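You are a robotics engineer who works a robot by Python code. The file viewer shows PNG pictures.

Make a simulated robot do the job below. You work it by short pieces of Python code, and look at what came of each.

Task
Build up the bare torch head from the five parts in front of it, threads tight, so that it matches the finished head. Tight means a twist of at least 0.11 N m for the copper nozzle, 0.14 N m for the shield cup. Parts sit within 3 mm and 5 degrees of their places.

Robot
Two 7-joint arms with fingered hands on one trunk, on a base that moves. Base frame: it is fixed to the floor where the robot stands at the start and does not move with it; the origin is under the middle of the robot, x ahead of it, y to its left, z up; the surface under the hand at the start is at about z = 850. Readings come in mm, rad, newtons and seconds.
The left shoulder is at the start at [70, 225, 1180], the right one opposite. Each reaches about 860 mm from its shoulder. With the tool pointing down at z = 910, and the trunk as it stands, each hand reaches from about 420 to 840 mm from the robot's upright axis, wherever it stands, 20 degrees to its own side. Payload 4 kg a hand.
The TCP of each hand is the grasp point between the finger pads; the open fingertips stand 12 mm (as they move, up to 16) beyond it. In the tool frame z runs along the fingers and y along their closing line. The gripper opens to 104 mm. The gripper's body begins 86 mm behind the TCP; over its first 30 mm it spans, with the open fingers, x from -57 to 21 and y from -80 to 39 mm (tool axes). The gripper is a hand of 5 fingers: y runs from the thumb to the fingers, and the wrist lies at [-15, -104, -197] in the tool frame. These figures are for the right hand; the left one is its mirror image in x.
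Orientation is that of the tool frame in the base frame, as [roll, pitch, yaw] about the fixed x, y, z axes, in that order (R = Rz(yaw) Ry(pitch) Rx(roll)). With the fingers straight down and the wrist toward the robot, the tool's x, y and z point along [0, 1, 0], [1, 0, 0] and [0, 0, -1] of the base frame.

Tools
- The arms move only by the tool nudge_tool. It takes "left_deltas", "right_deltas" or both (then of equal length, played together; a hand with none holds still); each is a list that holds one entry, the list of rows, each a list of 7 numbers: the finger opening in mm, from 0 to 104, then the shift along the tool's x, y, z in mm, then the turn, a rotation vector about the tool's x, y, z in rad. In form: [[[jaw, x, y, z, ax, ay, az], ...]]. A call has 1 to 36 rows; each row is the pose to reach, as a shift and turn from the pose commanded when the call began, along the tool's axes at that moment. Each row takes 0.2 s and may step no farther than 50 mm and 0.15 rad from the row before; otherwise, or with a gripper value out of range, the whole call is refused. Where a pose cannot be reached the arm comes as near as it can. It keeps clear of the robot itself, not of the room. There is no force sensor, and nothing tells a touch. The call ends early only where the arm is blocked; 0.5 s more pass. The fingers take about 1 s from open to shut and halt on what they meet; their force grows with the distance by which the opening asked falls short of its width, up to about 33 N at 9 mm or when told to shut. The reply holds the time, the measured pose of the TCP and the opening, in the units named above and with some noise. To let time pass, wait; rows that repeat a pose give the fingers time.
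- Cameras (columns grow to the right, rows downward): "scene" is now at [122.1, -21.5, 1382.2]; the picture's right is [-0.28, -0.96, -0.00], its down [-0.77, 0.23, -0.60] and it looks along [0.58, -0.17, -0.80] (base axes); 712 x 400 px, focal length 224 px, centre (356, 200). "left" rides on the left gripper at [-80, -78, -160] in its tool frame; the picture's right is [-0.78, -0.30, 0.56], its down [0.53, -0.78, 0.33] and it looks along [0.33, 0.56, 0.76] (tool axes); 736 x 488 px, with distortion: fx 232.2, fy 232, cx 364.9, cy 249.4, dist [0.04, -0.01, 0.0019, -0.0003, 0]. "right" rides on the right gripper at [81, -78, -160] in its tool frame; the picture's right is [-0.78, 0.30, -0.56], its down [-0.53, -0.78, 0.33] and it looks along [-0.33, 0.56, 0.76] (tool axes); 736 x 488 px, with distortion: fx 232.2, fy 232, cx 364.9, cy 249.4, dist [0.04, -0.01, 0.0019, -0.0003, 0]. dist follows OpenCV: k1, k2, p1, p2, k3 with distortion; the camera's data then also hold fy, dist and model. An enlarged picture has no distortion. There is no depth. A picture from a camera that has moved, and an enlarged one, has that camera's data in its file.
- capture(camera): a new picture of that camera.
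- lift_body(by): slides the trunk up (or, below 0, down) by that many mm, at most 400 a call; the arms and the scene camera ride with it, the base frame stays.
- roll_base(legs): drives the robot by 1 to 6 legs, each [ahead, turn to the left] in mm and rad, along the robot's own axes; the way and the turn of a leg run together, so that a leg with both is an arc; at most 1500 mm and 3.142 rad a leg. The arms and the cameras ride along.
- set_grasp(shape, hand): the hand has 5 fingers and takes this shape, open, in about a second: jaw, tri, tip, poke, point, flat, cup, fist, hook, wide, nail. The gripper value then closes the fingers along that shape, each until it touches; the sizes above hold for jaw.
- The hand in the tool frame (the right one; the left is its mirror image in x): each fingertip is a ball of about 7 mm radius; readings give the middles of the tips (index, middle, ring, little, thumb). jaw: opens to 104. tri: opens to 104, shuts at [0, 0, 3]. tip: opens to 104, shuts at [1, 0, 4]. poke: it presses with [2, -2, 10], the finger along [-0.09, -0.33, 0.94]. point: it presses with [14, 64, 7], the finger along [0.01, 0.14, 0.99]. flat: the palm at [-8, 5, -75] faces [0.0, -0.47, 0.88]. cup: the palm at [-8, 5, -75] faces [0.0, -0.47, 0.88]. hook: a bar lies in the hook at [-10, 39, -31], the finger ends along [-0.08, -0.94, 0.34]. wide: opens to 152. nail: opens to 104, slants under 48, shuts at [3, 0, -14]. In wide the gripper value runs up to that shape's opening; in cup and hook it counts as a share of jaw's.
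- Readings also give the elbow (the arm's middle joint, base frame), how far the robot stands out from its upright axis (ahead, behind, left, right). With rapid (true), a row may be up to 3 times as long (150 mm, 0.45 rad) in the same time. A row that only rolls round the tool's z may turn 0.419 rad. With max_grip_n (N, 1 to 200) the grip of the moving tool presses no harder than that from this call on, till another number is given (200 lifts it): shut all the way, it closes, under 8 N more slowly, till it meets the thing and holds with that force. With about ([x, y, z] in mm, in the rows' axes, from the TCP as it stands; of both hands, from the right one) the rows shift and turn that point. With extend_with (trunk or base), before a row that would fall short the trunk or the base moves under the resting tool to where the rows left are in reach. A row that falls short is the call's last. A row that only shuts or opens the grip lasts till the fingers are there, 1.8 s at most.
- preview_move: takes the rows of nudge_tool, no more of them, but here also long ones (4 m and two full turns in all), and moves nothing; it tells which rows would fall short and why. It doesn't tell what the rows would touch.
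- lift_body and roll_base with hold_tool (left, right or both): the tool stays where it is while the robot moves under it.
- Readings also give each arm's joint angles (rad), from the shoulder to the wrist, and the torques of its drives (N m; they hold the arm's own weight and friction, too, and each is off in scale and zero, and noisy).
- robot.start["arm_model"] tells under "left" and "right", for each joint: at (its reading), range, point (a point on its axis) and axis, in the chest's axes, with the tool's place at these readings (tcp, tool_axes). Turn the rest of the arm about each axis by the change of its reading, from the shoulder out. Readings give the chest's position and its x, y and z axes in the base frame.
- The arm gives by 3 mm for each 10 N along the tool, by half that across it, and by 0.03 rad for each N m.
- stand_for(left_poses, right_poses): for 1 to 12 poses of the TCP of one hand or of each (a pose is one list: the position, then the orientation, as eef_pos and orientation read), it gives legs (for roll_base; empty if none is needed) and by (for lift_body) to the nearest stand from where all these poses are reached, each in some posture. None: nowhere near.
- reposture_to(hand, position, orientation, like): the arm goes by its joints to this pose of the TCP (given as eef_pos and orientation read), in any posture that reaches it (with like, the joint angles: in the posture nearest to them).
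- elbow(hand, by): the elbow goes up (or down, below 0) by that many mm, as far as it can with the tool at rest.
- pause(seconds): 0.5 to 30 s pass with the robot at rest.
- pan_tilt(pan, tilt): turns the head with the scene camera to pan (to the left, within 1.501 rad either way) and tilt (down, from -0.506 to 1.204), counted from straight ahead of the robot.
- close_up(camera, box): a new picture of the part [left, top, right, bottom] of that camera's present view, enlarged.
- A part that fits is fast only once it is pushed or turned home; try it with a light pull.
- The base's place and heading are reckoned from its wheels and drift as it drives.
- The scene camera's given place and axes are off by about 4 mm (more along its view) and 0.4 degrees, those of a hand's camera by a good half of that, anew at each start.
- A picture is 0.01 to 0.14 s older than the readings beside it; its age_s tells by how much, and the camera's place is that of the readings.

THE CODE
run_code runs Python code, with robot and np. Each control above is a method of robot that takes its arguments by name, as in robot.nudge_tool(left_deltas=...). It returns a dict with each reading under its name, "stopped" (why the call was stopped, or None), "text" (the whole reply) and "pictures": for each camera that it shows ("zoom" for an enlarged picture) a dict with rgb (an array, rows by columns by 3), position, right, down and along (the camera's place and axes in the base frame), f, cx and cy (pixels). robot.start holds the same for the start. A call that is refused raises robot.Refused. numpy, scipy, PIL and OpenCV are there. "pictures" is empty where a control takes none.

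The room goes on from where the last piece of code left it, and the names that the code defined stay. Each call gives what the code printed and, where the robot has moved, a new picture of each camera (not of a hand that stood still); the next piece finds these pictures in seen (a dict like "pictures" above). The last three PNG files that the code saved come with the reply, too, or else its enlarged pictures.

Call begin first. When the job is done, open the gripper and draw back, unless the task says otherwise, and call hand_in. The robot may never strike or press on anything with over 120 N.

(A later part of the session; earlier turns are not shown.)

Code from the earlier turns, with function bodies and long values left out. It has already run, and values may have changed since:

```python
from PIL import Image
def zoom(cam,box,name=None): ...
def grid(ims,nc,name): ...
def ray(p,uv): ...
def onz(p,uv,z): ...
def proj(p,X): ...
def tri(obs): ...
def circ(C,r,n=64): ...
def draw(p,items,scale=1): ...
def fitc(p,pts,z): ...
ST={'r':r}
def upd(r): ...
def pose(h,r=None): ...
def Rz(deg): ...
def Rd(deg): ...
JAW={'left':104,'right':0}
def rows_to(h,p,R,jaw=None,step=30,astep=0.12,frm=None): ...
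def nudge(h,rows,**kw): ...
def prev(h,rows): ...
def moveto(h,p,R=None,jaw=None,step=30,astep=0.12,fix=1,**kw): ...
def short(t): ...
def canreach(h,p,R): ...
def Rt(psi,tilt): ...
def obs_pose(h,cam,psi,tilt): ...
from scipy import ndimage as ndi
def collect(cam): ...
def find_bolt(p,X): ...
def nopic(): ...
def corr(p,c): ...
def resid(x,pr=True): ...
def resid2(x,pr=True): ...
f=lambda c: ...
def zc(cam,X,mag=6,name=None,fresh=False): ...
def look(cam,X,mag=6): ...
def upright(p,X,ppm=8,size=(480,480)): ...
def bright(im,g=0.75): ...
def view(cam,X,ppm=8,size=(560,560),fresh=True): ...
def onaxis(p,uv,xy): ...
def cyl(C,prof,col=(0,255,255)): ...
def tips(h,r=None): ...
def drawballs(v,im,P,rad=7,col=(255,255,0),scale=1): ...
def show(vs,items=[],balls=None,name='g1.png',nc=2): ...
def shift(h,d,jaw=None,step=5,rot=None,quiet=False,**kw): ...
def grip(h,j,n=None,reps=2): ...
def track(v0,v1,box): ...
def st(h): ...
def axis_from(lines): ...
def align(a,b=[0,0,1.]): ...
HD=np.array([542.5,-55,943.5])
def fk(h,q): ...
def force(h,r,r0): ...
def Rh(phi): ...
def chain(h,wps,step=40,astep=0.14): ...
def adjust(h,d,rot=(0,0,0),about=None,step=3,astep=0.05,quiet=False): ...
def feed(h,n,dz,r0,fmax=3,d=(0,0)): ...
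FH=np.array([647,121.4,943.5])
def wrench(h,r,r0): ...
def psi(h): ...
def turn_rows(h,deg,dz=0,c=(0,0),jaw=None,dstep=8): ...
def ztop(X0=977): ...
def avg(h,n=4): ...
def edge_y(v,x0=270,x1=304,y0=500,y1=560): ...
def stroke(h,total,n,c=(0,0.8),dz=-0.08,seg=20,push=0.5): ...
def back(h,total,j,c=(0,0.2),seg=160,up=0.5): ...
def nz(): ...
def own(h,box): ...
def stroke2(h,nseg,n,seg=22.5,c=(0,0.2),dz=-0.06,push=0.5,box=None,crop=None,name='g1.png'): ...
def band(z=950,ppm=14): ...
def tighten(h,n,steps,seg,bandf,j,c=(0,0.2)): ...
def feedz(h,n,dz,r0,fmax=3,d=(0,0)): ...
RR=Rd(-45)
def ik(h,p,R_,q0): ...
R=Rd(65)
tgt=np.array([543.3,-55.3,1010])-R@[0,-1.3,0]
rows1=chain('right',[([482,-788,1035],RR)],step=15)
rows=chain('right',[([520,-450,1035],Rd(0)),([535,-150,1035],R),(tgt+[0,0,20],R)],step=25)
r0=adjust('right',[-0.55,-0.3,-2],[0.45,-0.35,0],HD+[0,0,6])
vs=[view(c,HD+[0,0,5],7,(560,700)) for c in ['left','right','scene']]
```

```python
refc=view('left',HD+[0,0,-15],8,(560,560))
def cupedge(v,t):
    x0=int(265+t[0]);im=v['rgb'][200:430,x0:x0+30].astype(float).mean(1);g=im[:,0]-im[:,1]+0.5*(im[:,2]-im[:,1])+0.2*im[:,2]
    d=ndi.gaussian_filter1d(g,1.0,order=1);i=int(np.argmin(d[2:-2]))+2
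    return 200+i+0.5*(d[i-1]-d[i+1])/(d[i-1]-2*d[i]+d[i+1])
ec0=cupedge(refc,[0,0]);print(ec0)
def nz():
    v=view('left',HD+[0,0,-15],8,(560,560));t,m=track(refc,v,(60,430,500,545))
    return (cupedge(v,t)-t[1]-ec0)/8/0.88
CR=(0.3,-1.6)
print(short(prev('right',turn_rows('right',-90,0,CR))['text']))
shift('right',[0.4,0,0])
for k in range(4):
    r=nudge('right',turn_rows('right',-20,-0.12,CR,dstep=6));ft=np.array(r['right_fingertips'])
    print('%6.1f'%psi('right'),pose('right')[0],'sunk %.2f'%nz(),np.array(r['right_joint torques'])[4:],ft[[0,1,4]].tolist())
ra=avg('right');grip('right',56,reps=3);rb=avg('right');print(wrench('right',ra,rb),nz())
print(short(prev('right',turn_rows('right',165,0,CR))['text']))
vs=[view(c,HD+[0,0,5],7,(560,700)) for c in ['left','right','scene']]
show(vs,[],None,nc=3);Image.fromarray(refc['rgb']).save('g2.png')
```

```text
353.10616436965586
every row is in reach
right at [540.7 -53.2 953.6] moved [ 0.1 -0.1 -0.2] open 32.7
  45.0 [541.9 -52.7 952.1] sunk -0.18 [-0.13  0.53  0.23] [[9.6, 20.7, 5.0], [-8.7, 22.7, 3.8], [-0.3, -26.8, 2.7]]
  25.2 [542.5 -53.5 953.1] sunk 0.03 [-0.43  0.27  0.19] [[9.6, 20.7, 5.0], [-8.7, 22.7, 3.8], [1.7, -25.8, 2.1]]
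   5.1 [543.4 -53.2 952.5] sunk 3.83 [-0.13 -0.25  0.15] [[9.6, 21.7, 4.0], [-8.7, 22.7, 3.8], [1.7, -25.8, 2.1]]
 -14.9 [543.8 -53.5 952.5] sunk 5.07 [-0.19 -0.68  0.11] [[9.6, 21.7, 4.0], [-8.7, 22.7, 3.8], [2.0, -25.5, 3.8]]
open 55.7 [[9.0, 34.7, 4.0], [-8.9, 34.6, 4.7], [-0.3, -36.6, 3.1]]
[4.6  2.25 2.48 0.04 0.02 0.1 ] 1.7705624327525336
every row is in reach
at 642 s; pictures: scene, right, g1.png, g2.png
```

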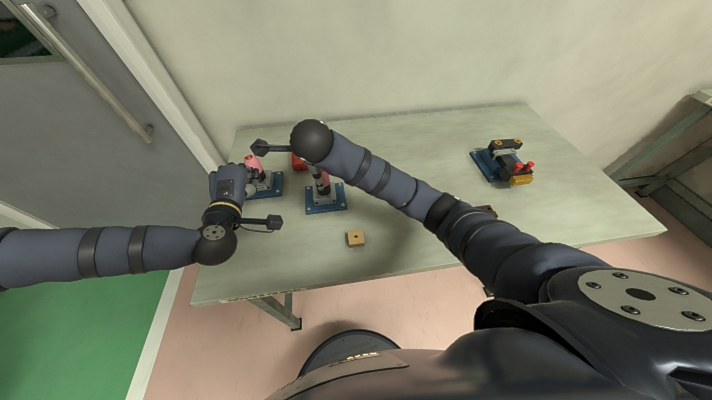

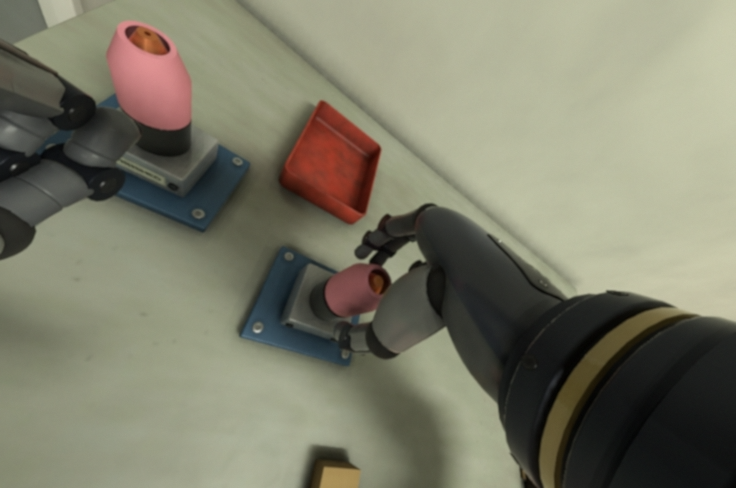

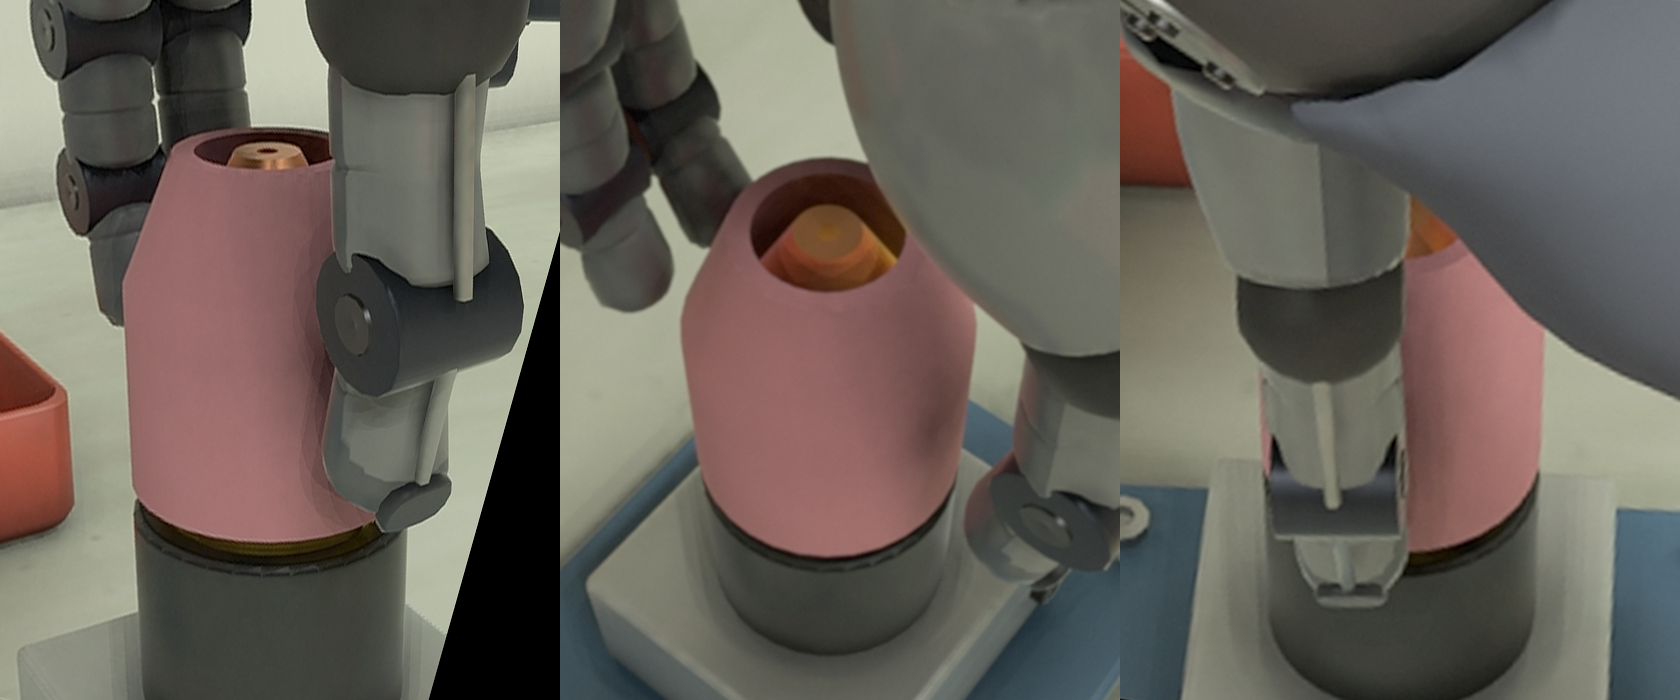

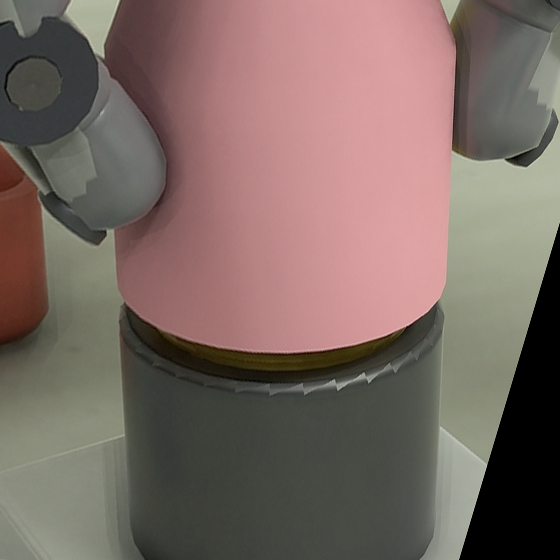

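```python
CR=(0,-0.8);GAP=[]
def gapv(): return view('left',HD+[0,0,8],7,(400,560))['rgb']
def cycle(n=8,dz=-0.67,total=160):
    h='right'
    nudge(h,turn_rows(h,80,0.4,CR));GAP.append(gapv())
    nudge(h,turn_rows(h,total-80,0,CR));rb=avg(h,2)
    grip(h,0,n,1);ra=avg(h,2);print(' start',round(psi(h)),pose(h)[0],wrench(h,ra,rb))
    nudge(h,turn_rows(h,-10,-0.4,CR,dstep=5))
    r=nudge(h,turn_rows(h,-(total-10),dz,CR,dstep=6));ft=np.array(r['right_fingertips'])
    ra=avg(h,3);grip(h,56,reps=3);rb=avg(h,3);w=wrench(h,ra,rb);print(' end',round(psi(h)),pose(h)[0],w,ft[[0,1,4]].tolist())
    return w
shift('right',[0,0,0.5])
for i in range(3):
    w=cycle()
    if abs(w[5])>0.16: break
grid(GAP,4,'g1.png')
```

```text
right at [542.7 -56.5 952.9] moved [ 0.3 -2.1  0.5] open 55.7
open 33.9 [[9.2, 21.6, 4.2], [-9.0, 22.7, 4.0], [0.1, -28.0, 3.2]]
 start 145 [540.9 -53.4 952.9] [-0.16 -0.12 -1.09  0.02  0.   -0.03]
open 55.6 [[9.1, 34.8, 3.9], [-7.7, 34.8, 4.9], [0.9, -36.2, 3.0]]
 end -15 [542.6 -55.6 950.4] [3.47 0.47 2.69 0.02 0.02 0.06] [[8.9, 22.9, 4.5], [-8.6, 22.9, 3.9], [0.0, -26.8, 2.5]]
open 35.2 [[9.4, 21.3, 3.7], [-8.4, 23.7, 3.4], [-0.4, -27.7, 3.7]]
 start 145 [539.3 -54.5 951.7] [-1.71  0.14 -0.5   0.02  0.   -0.02]
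open 56.2 [[8.3, 34.7, 4.1], [-8.9, 35.2, 3.2], [0.3, -35.9, 2.6]]
 end -15 [542.8 -56.  950.7] [ 4.48  2.33 -0.13  0.02  0.    0.08] [[8.7, 21.2, 4.6], [-9.3, 22.3, 4.9], [-0.3, -27.8, 3.2]]
open 33.4 [[8.6, 21.1, 4.9], [-7.4, 21.2, 4.4], [-0.4, -28.7, 2.9]]
 start 145 [538.5 -54.5 949.9] [-0.33 -0.21 -0.15  0.02 -0.   -0.06]
open 56.3 [[8.2, 36.1, 4.1], [-10.0, 35.3, 4.4], [0.1, -35.6, 2.4]]
 end -15 [543.  -54.9 948.4] [4.39 4.36 0.71 0.05 0.02 0.16] [[8.5, 22.6, 4.3], [-9.0, 22.1, 3.9], [0.5, -26.1, 3.3]]
at 703 s; pictures: scene, right, g1.png
```

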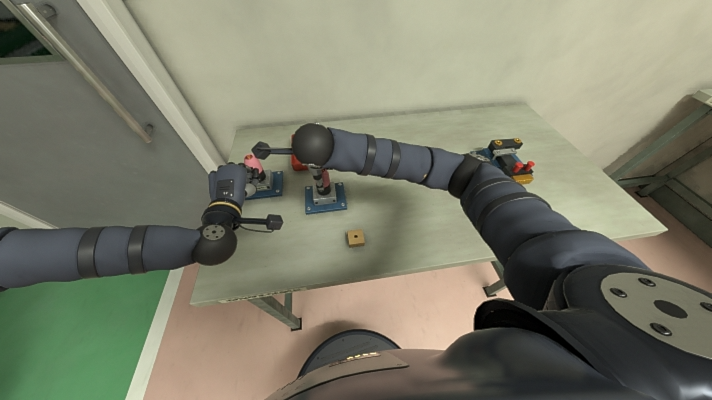

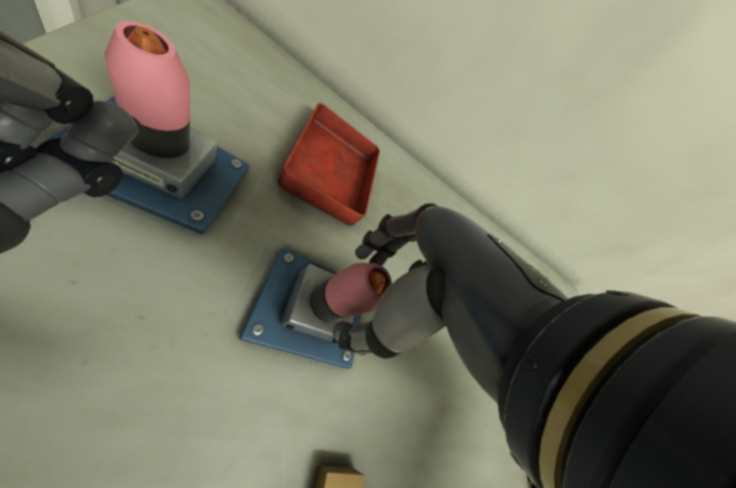

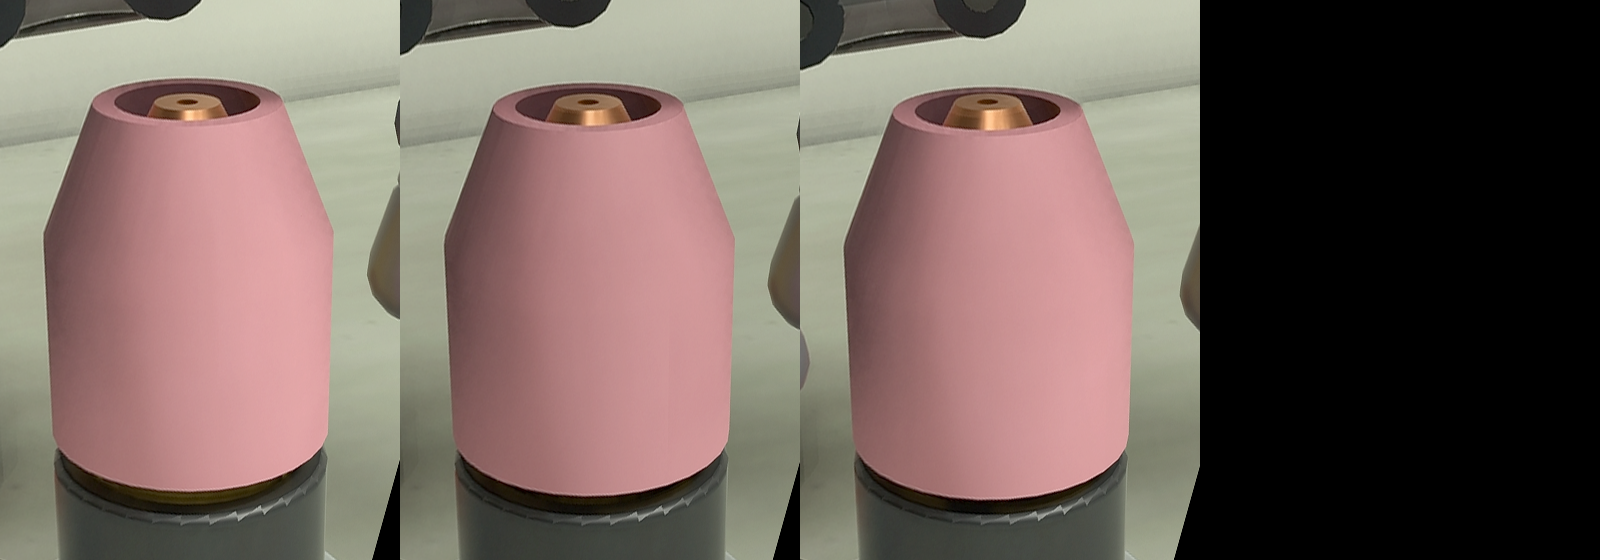

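```python
CR=(0,-1.2)
shift('right',[0.5,0.5,0.6])
for i in range(3):
    w=cycle()
nudge('right',turn_rows('right',80,0.4,CR));GAP.append(gapv())
grid(GAP[2:],5,'g1.png')
```

```text
right at [542.5 -54.5 948.9] moved [-0.5  0.4  0.5] open 56.3
open 33.4 [[8.0, 19.7, 3.6], [-8.8, 20.6, 3.8], [0.2, -28.5, 3.2]]
 start 145 [540.4 -53.4 951.6] [-0.76  2.18 -1.46  0.04  0.01 -0.06]
open 55.9 [[7.9, 35.2, 4.0], [-9.3, 35.4, 4.7], [-0.1, -35.6, 3.5]]
 end -15 [542.1 -55.5 950. ] [ 4.78  0.03  1.77  0.01 -0.    0.08] [[7.9, 21.0, 3.5], [-8.8, 20.5, 4.3], [-0.4, -28.4, 3.4]]
open 34.2 [[9.0, 22.4, 4.1], [-8.5, 22.4, 3.7], [-0.5, -27.5, 3.3]]
 start 145 [539.8 -54.7 950.9] [-0.4   0.21 -0.2   0.01  0.   -0.04]
open 56.4 [[8.3, 35.3, 4.7], [-9.4, 34.3, 3.0], [-0.7, -36.1, 2.9]]
 end -15 [541.4 -53.  949.7] [ 3.66 -0.62  0.87  0.   -0.    0.04] [[8.1, 21.8, 3.9], [-10.0, 21.7, 4.2], [-0.3, -27.7, 2.9]]
open 32.1 [[9.4, 20.0, 4.2], [-9.1, 20.8, 4.2], [0.8, -29.2, 2.5]]
 start 145 [540.3 -52.9 950. ] [-1.57  1.03  0.75  0.04  0.01 -0.06]
open 56.1 [[9.0, 34.5, 4.0], [-7.9, 35.7, 4.0], [0.0, -35.6, 3.0]]
 end -15 [541.7 -54.6 947.4] [6.89 3.32 1.48 0.04 0.02 0.14] [[9.3, 20.7, 3.7], [-9.1, 21.6, 5.1], [1.4, -27.9, 3.1]]
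at 765 s; pictures: scene, right, g1.png
```

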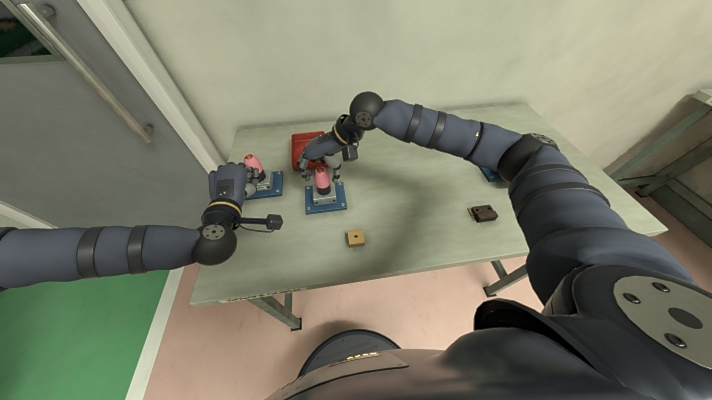

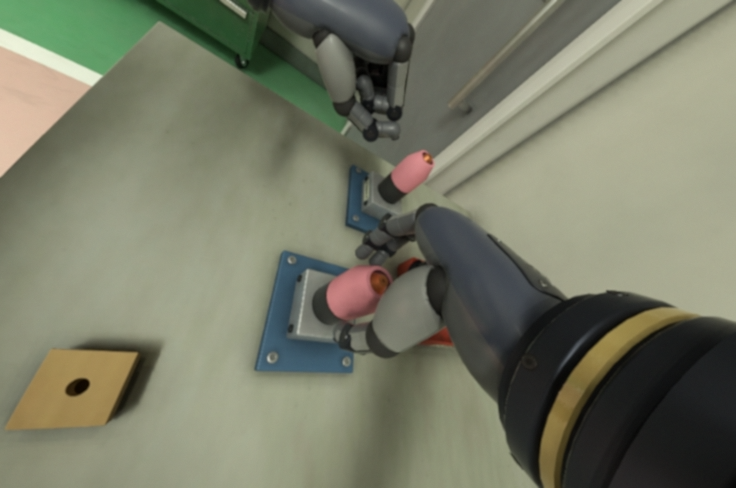

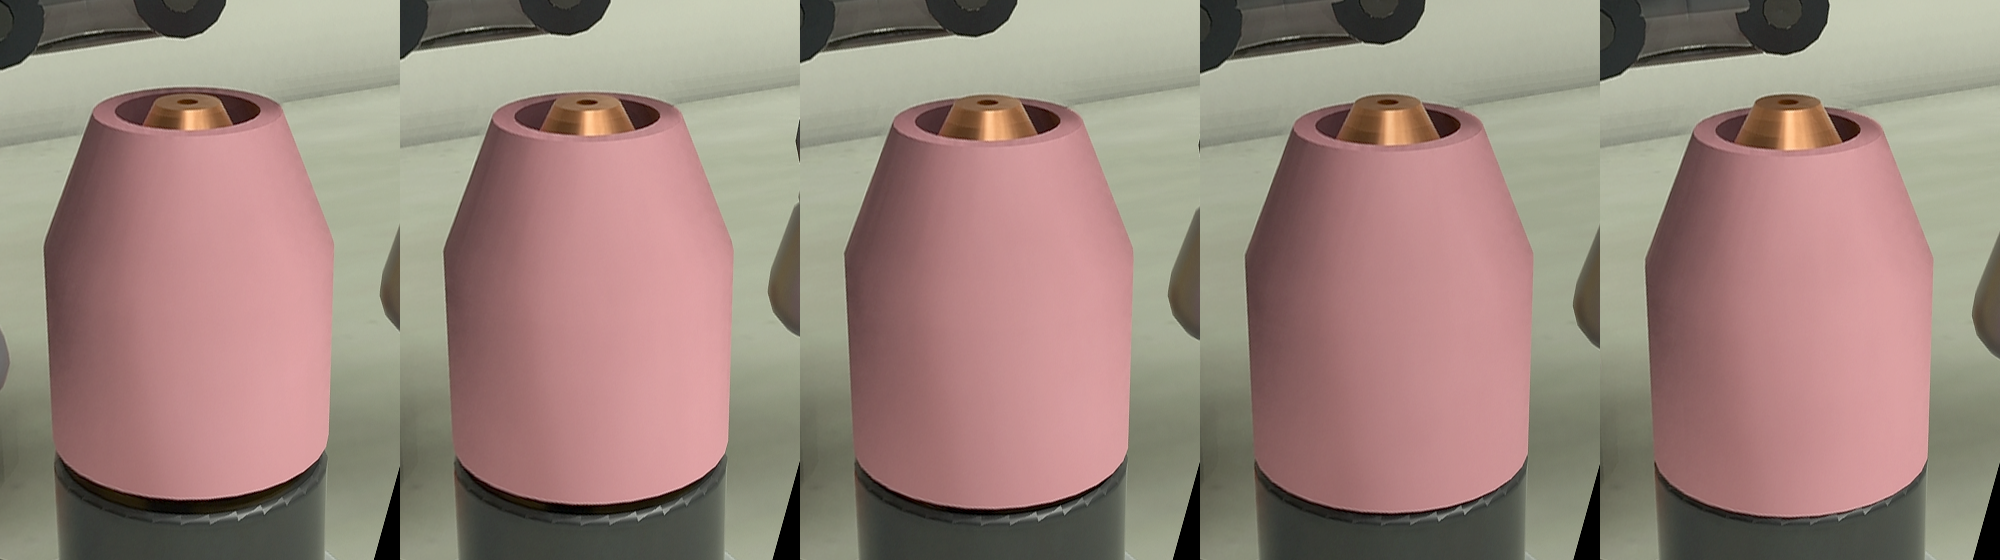

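```python
def topv(): return view('left',[HD[0],HD[1],973],16,(560,300))
T0=topv()
def sunk(T):
    a,m1=track(T0,T,(195,70,310,125));b,m2=track(T0,T,(30,150,130,260));c,m3=track(T0,T,(380,150,490,260))
    return round(((b+c)[1]/2-a[1])/16/0.96,3),round(m1,2),round(m2,2),round(m3,2)
def stroke_c(n,up,deg,dz=-0.2):
    h='right'
    nudge(h,turn_rows(h,up,0,CR))
    grip(h,0,n,1);upd(robot.pause(seconds=0.8))
    r=nudge(h,turn_rows(h,-deg,dz,CR,dstep=4));ft=np.array(r['right_fingertips'])
    ra=avg(h,4);grip(h,56,reps=3);rb=avg(h,4);w=wrench(h,ra,rb);print(' end',round(psi(h)),pose(h)[0],w,'at stop',wrench(h,r,rb)[5].round(3),ft[[0,1,4]].tolist())
    if abs(deg-up)>1: nudge(h,turn_rows(h,deg-up,-dz,CR))
    T=topv();print(' sunk',sunk(T));return T
TT=[T0]
TT.append(stroke_c(8,70,70,-0.3))
TT.append(stroke_c(8,70,70,-0.2))
grid([t['rgb'] for t in TT],1,'g1.png')
```

```text
open 33.6 [[9.3, 20.6, 4.0], [-8.0, 21.1, 4.0], [-1.0, -29.3, 3.0]]
open 57.2 [[9.1, 35.0, 3.8], [-9.7, 34.8, 4.0], [0.3, -36.8, 3.6]]
 end 65 [541.5 -53.7 947.7] [-2.24  4.48 -0.63  0.06  0.02  0.18] at stop 0.148 [[8.6, 18.5, 4.5], [-9.2, 22.2, 4.0], [0.3, -26.6, 3.0]]
 sunk (np.float32(0.171), 1.0, 0.99, 0.99)
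open 32.3 [[9.5, 19.8, 4.8], [-9.4, 20.9, 4.2], [-0.6, -29.1, 3.2]]
open 56.3 [[9.6, 34.8, 3.4], [-9.5, 34.4, 4.4], [-0.3, -35.7, 3.6]]
 end 65 [540.7 -52.3 948. ] [-2.38  3.78 -0.74  0.05  0.02  0.14] at stop 0.2 [[8.5, 18.7, 4.4], [-8.5, 21.5, 3.2], [1.7, -26.5, 3.6]]
 sunk (np.float32(0.172), 1.0, 0.99, 0.99)
at 794 s; pictures: scene, g1.png
```

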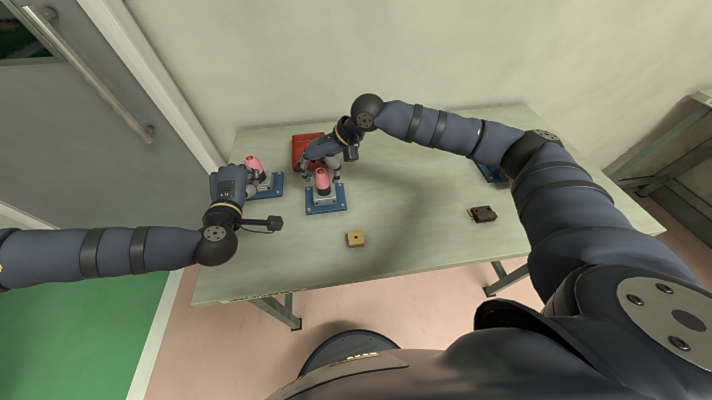

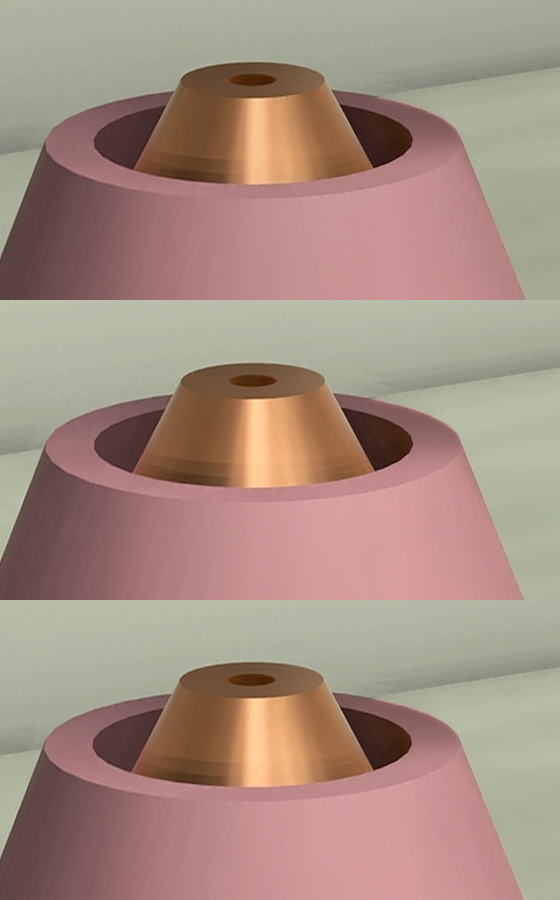

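```python
TT.append(stroke_c(13,55,55,0))
TT.append(stroke_c(13,55,55,0))
grid([t['rgb'] for t in TT[2:]],1,'g1.png')
```

```text
open 30.8 [[8.8, 20.2, 4.1], [-8.6, 20.7, 4.2], [-0.2, -27.6, 3.2]]
open 56.5 [[9.1, 34.7, 4.2], [-8.3, 34.6, 3.2], [0.5, -36.0, 3.4]]
 end 65 [541.8 -53.9 947.7] [-5.83  3.52  0.03  0.06  0.04  0.25] at stop 0.233 [[8.7, 17.9, 2.0], [-8.7, 21.4, 3.6], [2.7, -25.8, 3.2]]
 sunk (np.float32(0.175), 1.0, 0.99, 0.99)
open 31.5 [[9.2, 19.3, 3.4], [-9.1, 20.4, 3.5], [-0.7, -26.8, 3.5]]
open 56.4 [[8.7, 34.5, 3.3], [-9.0, 34.9, 3.5], [-0.4, -35.9, 3.0]]
 end 65 [542.8 -53.2 948.7] [-7.29  3.28 -2.27  0.07  0.04  0.26] at stop 0.3 [[8.8, 17.5, 3.9], [-9.3, 22.5, 4.1], [2.4, -25.3, 3.3]]
 sunk (np.float32(0.185), 0.99, 0.99, 0.99)
at 821 s; pictures: scene, g1.png
```

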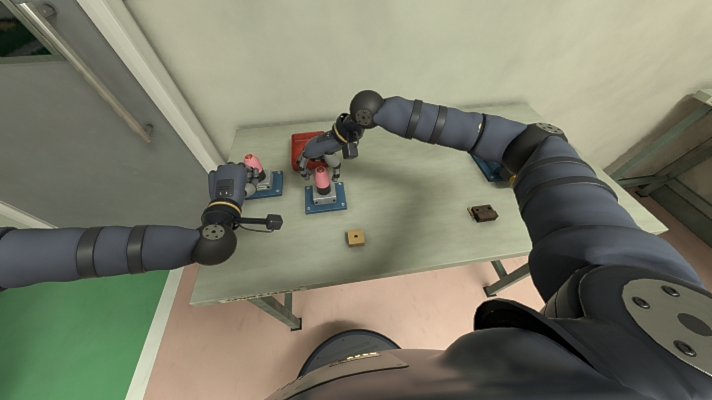

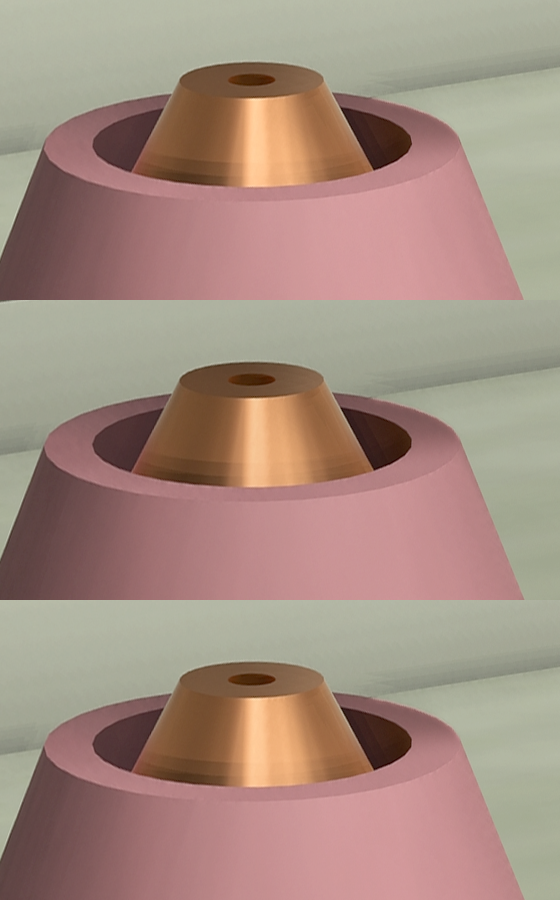

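```python
shift('right',[-0.5,0.3,0])
TT.append(stroke_c(17,50,50,0))
shift('right',[0,0,90],jaw=70,step=10)
moveto('right',[480,-300,1100],Rd(20),jaw=100,fix=0)
# look at both heads from one equal distance
moveto('left',[540,120,1040],Rt(-8,45),fix=0)
p,Rl=obs_pose('left',[370,165,1030],-5,45);print(p,canreach('left',p,Rl))
moveto('left',p,Rl,fix=0)
vs=[view('left',HD+[0,0,-5],7,(480,760))]
p,Rl=obs_pose('left',[420,260,1030],-2,45);print(p,canreach('left',p,Rl))
moveto('left',p,Rl,fix=0)
vs+=[view('left',FH+[0,0,-5],7,(480,760))]
vs+=[view('scene',HD+[0,0,-5],7,(480,760)),view('scene',FH+[0,0,-5],7,(480,760))]
show(vs,[],None,nc=4)
```

```text
right at [540.9 -54.1 948.4] moved [-1.9 -0.9 -0.3] open 56.4
open 32.4 [[8.6, 20.7, 3.8], [-8.8, 20.1, 4.0], [-0.1, -28.9, 2.8]]
open 56.4 [[8.6, 34.8, 3.5], [-8.5, 35.2, 4.7], [1.9, -37.2, 3.4]]
 end 65 [541.7 -51.5 949. ] [-6.39  7.76 -2.13  0.11  0.06 -0.02] at stop 0.172 [[7.6, 16.8, 3.2], [-8.8, 20.1, 4.0], [10.4, -22.1, 2.1]]
 sunk (np.float32(0.178), 0.99, 0.99, 0.99)
right at [ 542.   -53.6 1038.5] moved [ 0.3 -2.1 89.5] open 67.0
right at [ 477.3 -301.  1098.4] err [-2.7 -1.  -1.6] rot err [ 0.22 -0.26 -0.16] open 95.3
left at [ 538.8  119.7 1038.5] err [-1.2 -0.3 -1.5] rot err [-0.06 -0.   -0.18] open 0.2
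[544.62 230.03 972.02] every row is in reach
left at [544.  231.6 973.6] err [-0.62  1.57  1.58] rot err [ 0.06 -0.02 -0.03] open 0.2
[590.98 334.08 972.02] every row is in reach
left at [591.  335.2 971.2] err [ 0.02  1.12 -0.82] rot err [0.06 0.1  0.12] open 0.2
at 844 s; pictures: scene, right, left, g1.png
```

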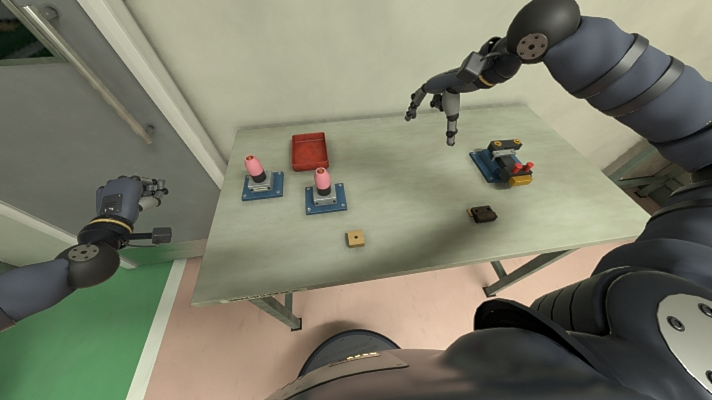

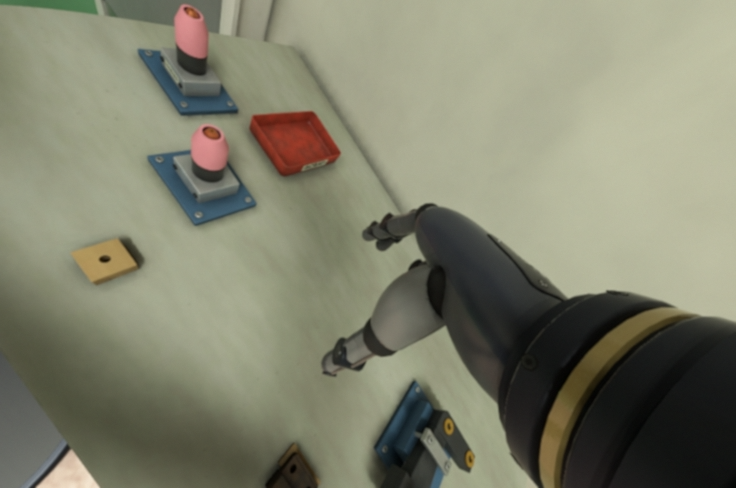

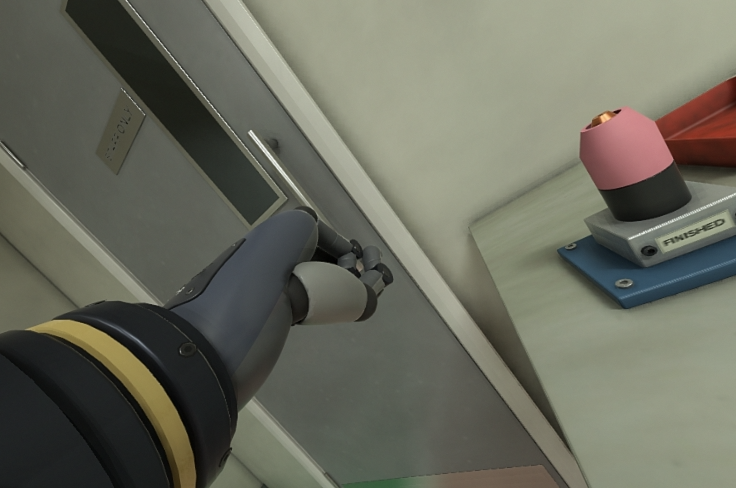

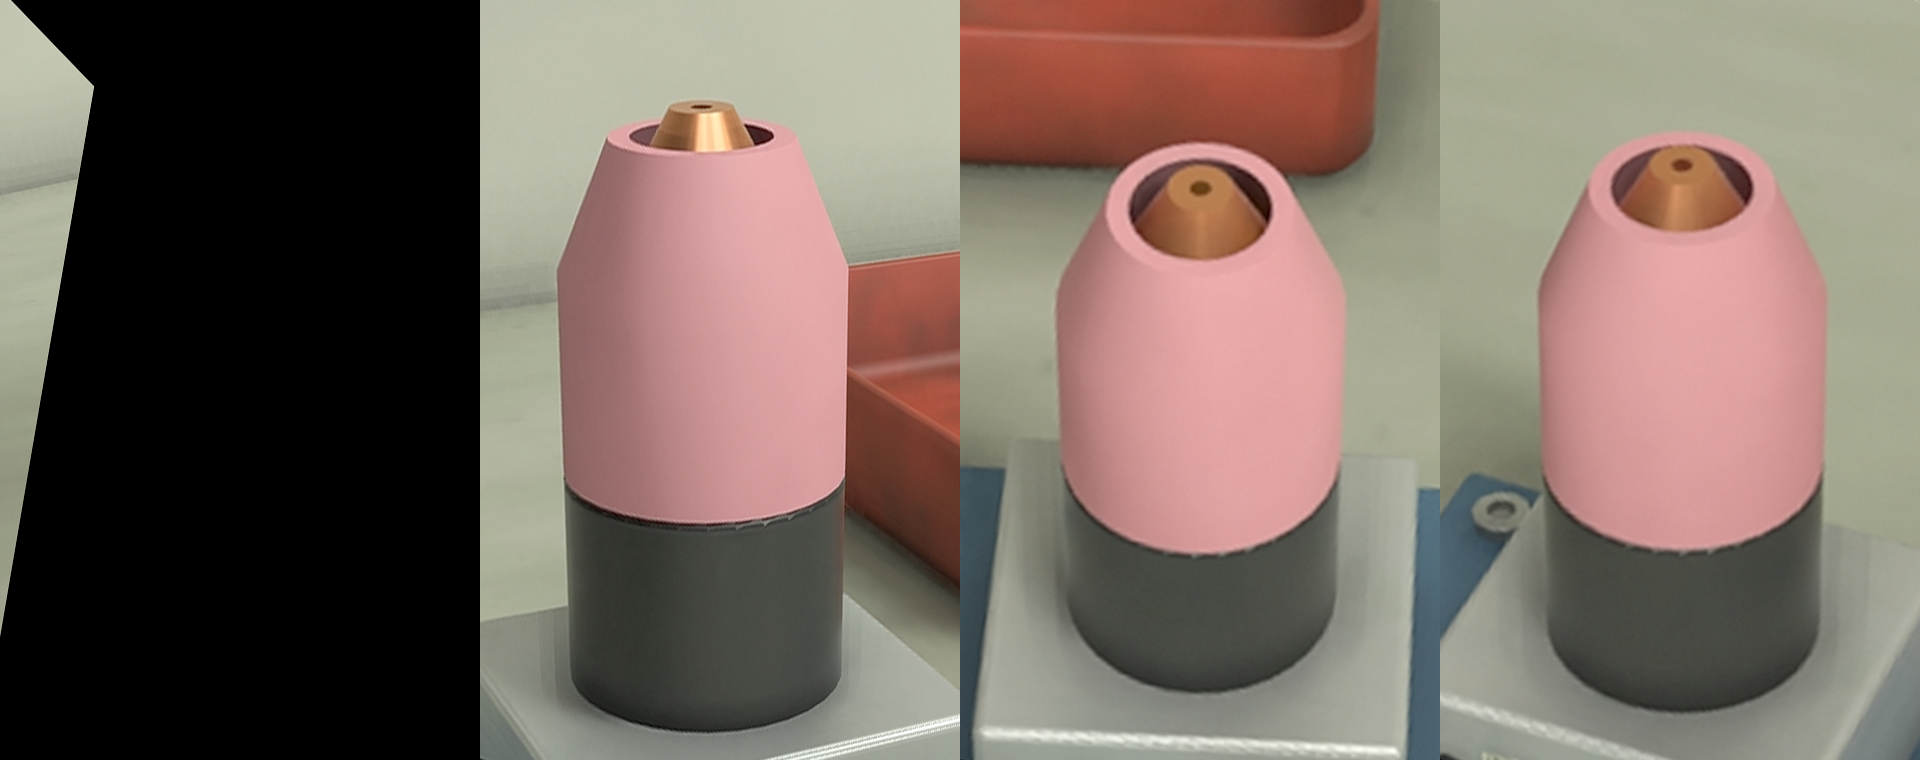

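```python
FV=vs[1]
moveto('left',[540,200,1020],Rt(-8,45),fix=0)
p,Rl=obs_pose('left',[390,60,1025],-8,45);moveto('left',p,Rl,fix=0)
R=Rd(65);JAW['right']=60
moveto('right',[541.3,-53.3,1040],R,jaw=60,fix=0)
moveto('right',[541.0,-53.2,985],R,jaw=60,fix=0,step=10);upd(robot.pause(seconds=0.5))
moveto('right',[541.0,-53.2,949],R,jaw=57,fix=0,step=6);upd(robot.pause(seconds=0.5));st('right')
print(sunk(topv()))
vs=[view(c,HD+[0,0,5],6,(560,600)) for c in ['left','right']]
show(vs,[],'right')
```

```text
left at [ 540.7  198.8 1019. ] err [ 0.7 -1.2 -1. ] rot err [0.01 0.1  0.33] open 0.2
left at [566.5 114.8 966.9] err [-1.29 -1.   -0.12] rot err [-0.   -0.01 -0.18] open 0.2
right at [ 541.3  -52.8 1038.1] err [ 0.   0.5 -1.9] rot err [-0.04  0.27 -0.19] open 60.5
right at [542.2 -52.6 985.2] err [1.2 0.6 0.2] rot err [-0.21 -0.09  0.44] open 60.5
right at [541.2 -54.5 948.7] err [ 0.2 -1.3 -0.3] rot err [ 0.11 -0.11  0.1 ] open 56.8
right [541.3 -54.7 948.7] open 56.8 [[8.4, 34.5, 4.1], [-9.3, 34.6, 4.5], [0.2, -36.0, 2.8]]
(np.float32(0.163), 0.98, 0.98, 0.99)
at 854 s; pictures: scene, right, left, g1.png
```

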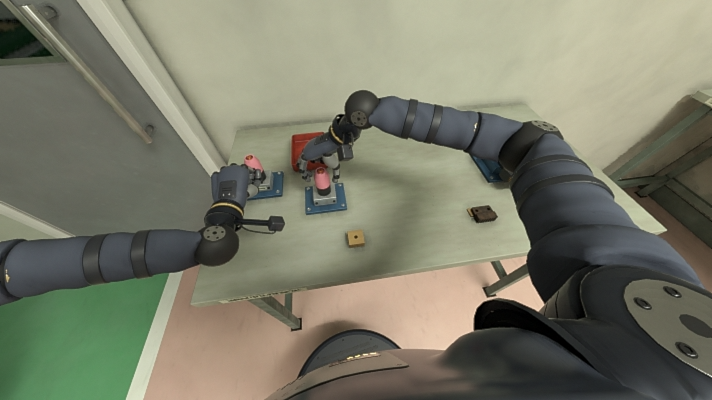

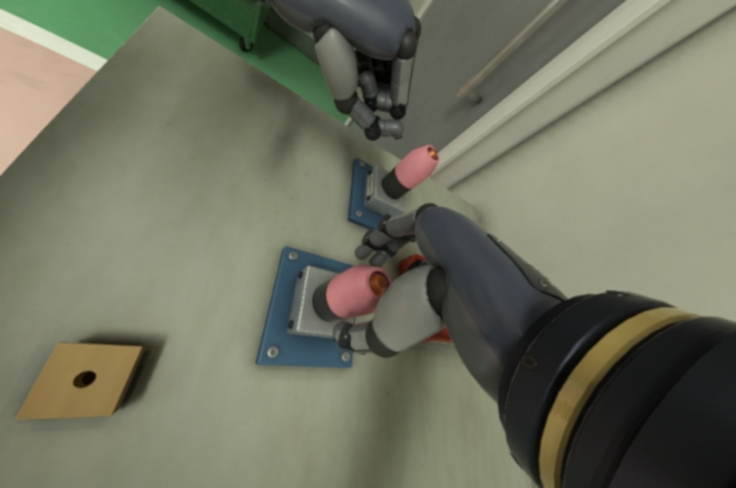

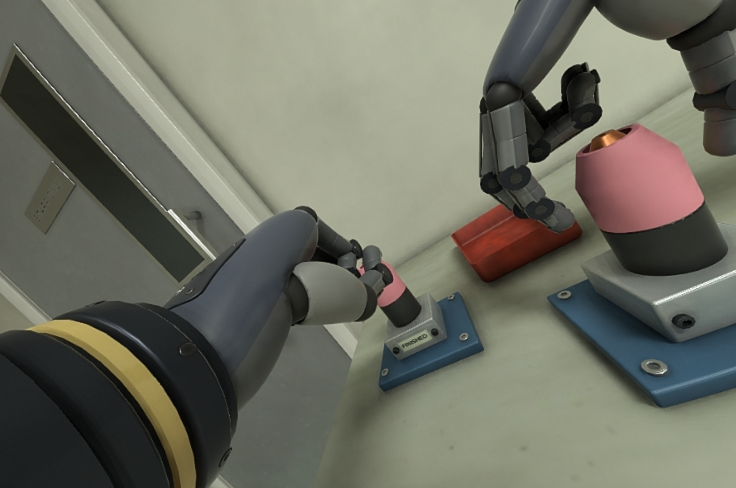

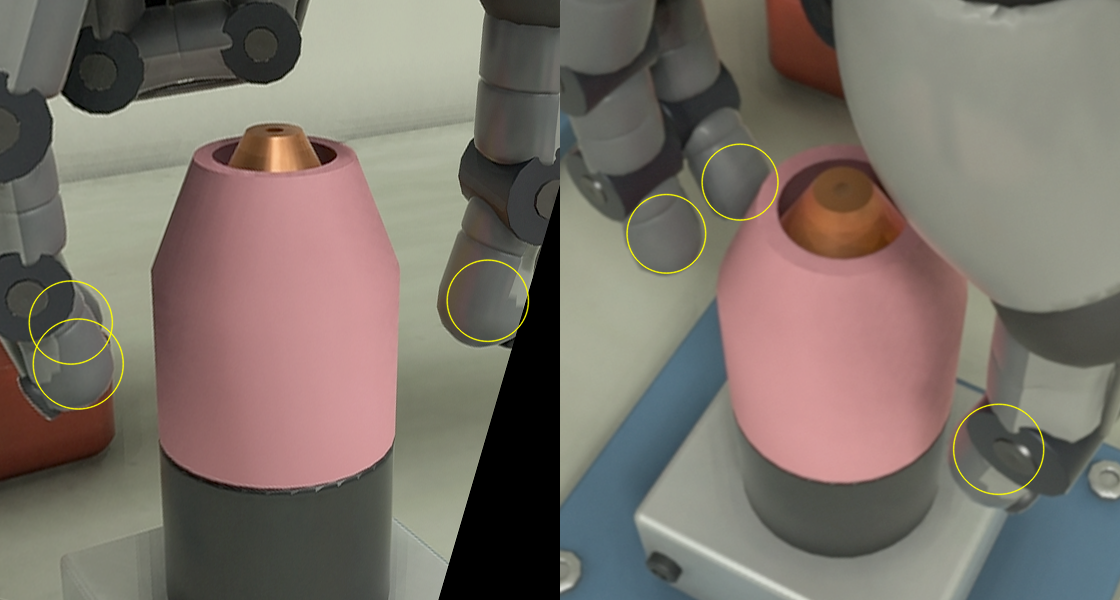

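```python
shift('right',[1.5,0.5,0])
TT.append(stroke_c(16,40,40,0))
TT.append(stroke_c(16,30,30,0))
vs=[view('left',HD+[0,0,-5],7,(480,760)),FV]
show(vs,[],None)
```

```text
right at [543.6 -52.5 950.1] moved [2.3 2.2 1.4] open 56.8
open 31.9 [[9.0, 21.2, 4.4], [-8.7, 21.0, 4.4], [0.1, -27.8, 3.2]]
open 56.1 [[8.6, 35.3, 4.5], [-9.2, 34.8, 4.1], [0.1, -35.0, 3.3]]
 end 65 [542.8 -53.4 948.8] [ 3.31  1.1  -1.89 -0.   -0.01  0.27] at stop 0.293 [[9.2, 19.3, 4.6], [-9.2, 20.2, 3.9], [-2.9, -27.3, 3.1]]
 sunk (np.float32(0.178), 0.97, 0.98, 0.99)
open 33.5 [[8.3, 21.0, 4.1], [-9.3, 20.3, 3.8], [0.6, -27.5, 2.8]]
open 56.0 [[9.7, 34.5, 3.7], [-9.2, 35.7, 4.2], [-0.5, -36.4, 2.9]]
 end 65 [542.3 -51.6 949.1] [ 5.78  0.29  0.17 -0.01 -0.02  0.23] at stop 0.32 [[9.1, 20.0, 4.4], [-8.3, 20.0, 3.5], [-5.0, -27.3, 2.3]]
 sunk (np.float32(0.173), 0.96, 0.97, 0.99)
at 878 s; pictures: scene, g1.png
```

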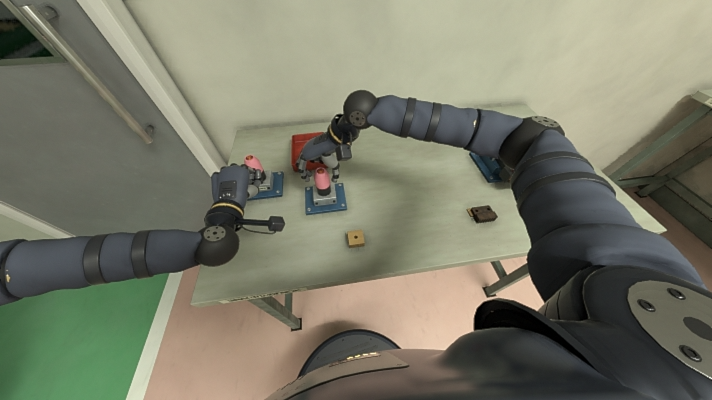

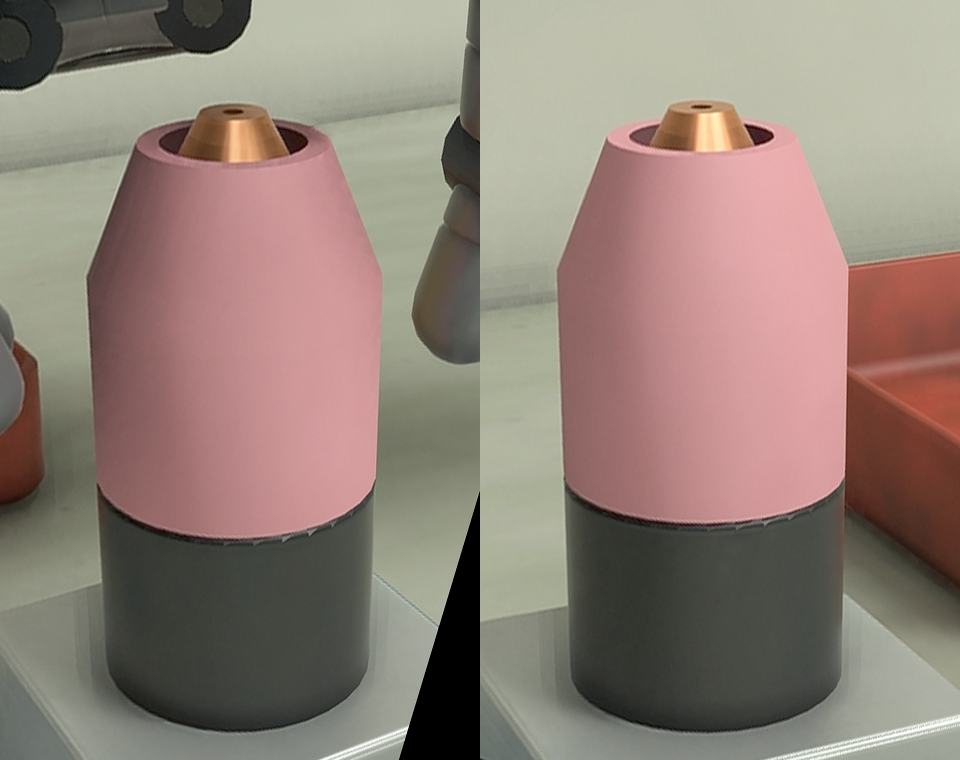

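```python
shift('right',[0,0,100],jaw=70,step=10)
moveto('right',[460,-400,1140],Rd(0),jaw=100,fix=0)
moveto('left',[520,200,1080],Rt(-8,30),fix=0)
moveto('left',[480,330,1140],Rd(0),fix=0)
upd(robot.set_grasp(shape='jaw',hand='left'));upd(robot.set_grasp(shape='jaw',hand='right'))
upd(robot.pause(seconds=2))
print(ST['r']['left_opening'],ST['r']['right_opening'])
a=zoom('scene',[200,110,420,290])['rgb'];b=zoom('scene',[440,110,600,240])['rgb']
grid([a,b],2,'g1.png')
```

```text
right at [ 543.   -53.4 1049. ] moved [ 0.7 -1.8 99.9] open 68.0
right at [ 458.3 -400.8 1140.2] err [-1.7 -0.8  0.2] rot err [-0.   -0.15 -0.05] open 95.8
left at [ 517.1  199.1 1079.6] err [-2.9 -0.9 -0.4] rot err [-0.05 -0.34 -0.12] open 0.2
left at [ 481.2  331.1 1139.2] err [ 1.2  1.1 -0.8] rot err [-0.11  0.09  0.13] open 0.2
97.9 98.2
at 891 s; pictures: scene, right, left, g1.png
```

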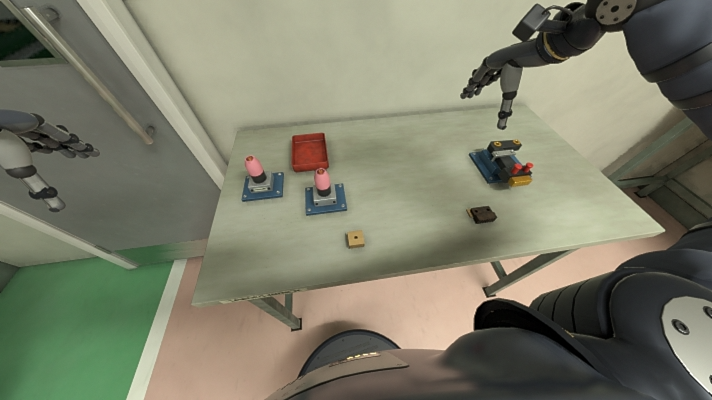

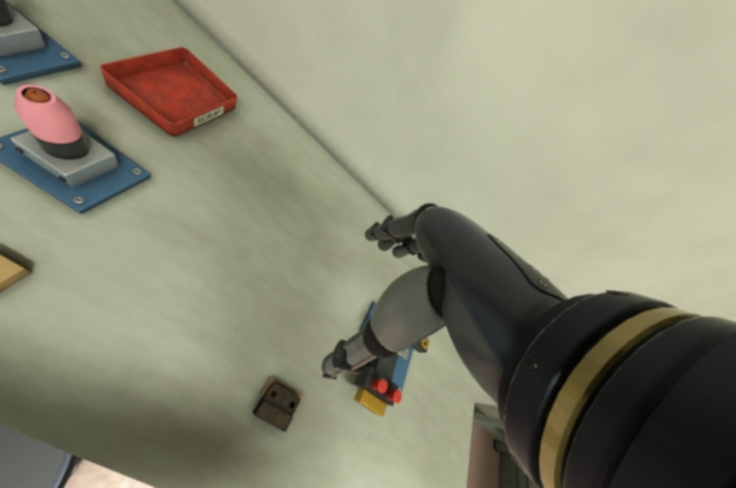

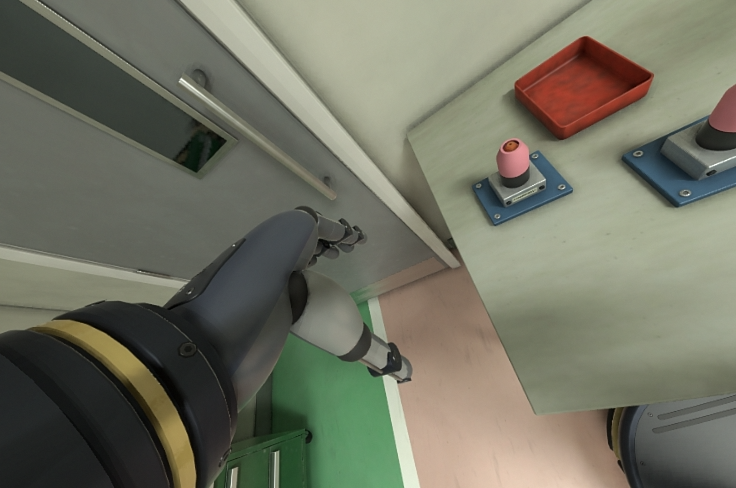

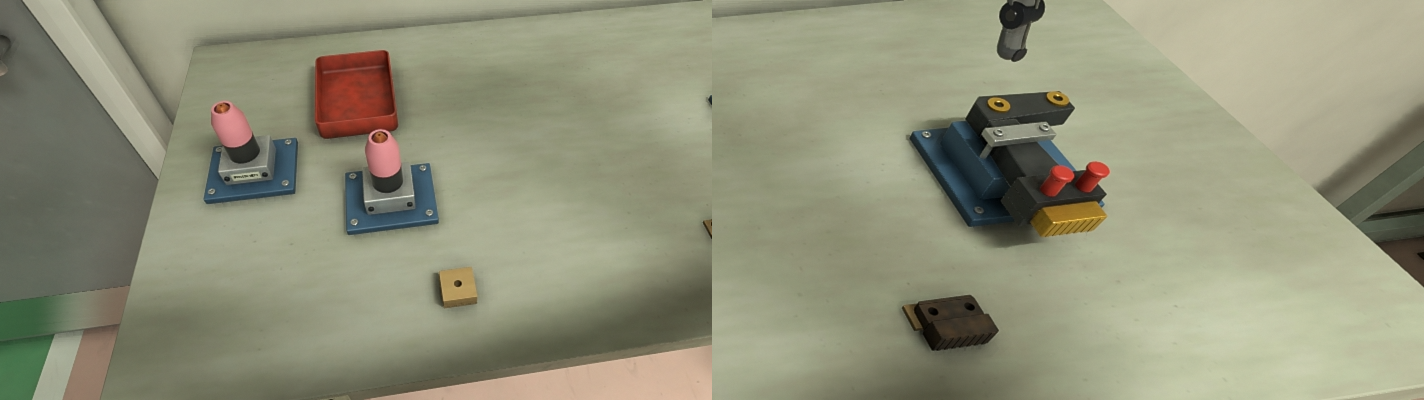

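Request:
hand_in()

```text
Handed in.
```

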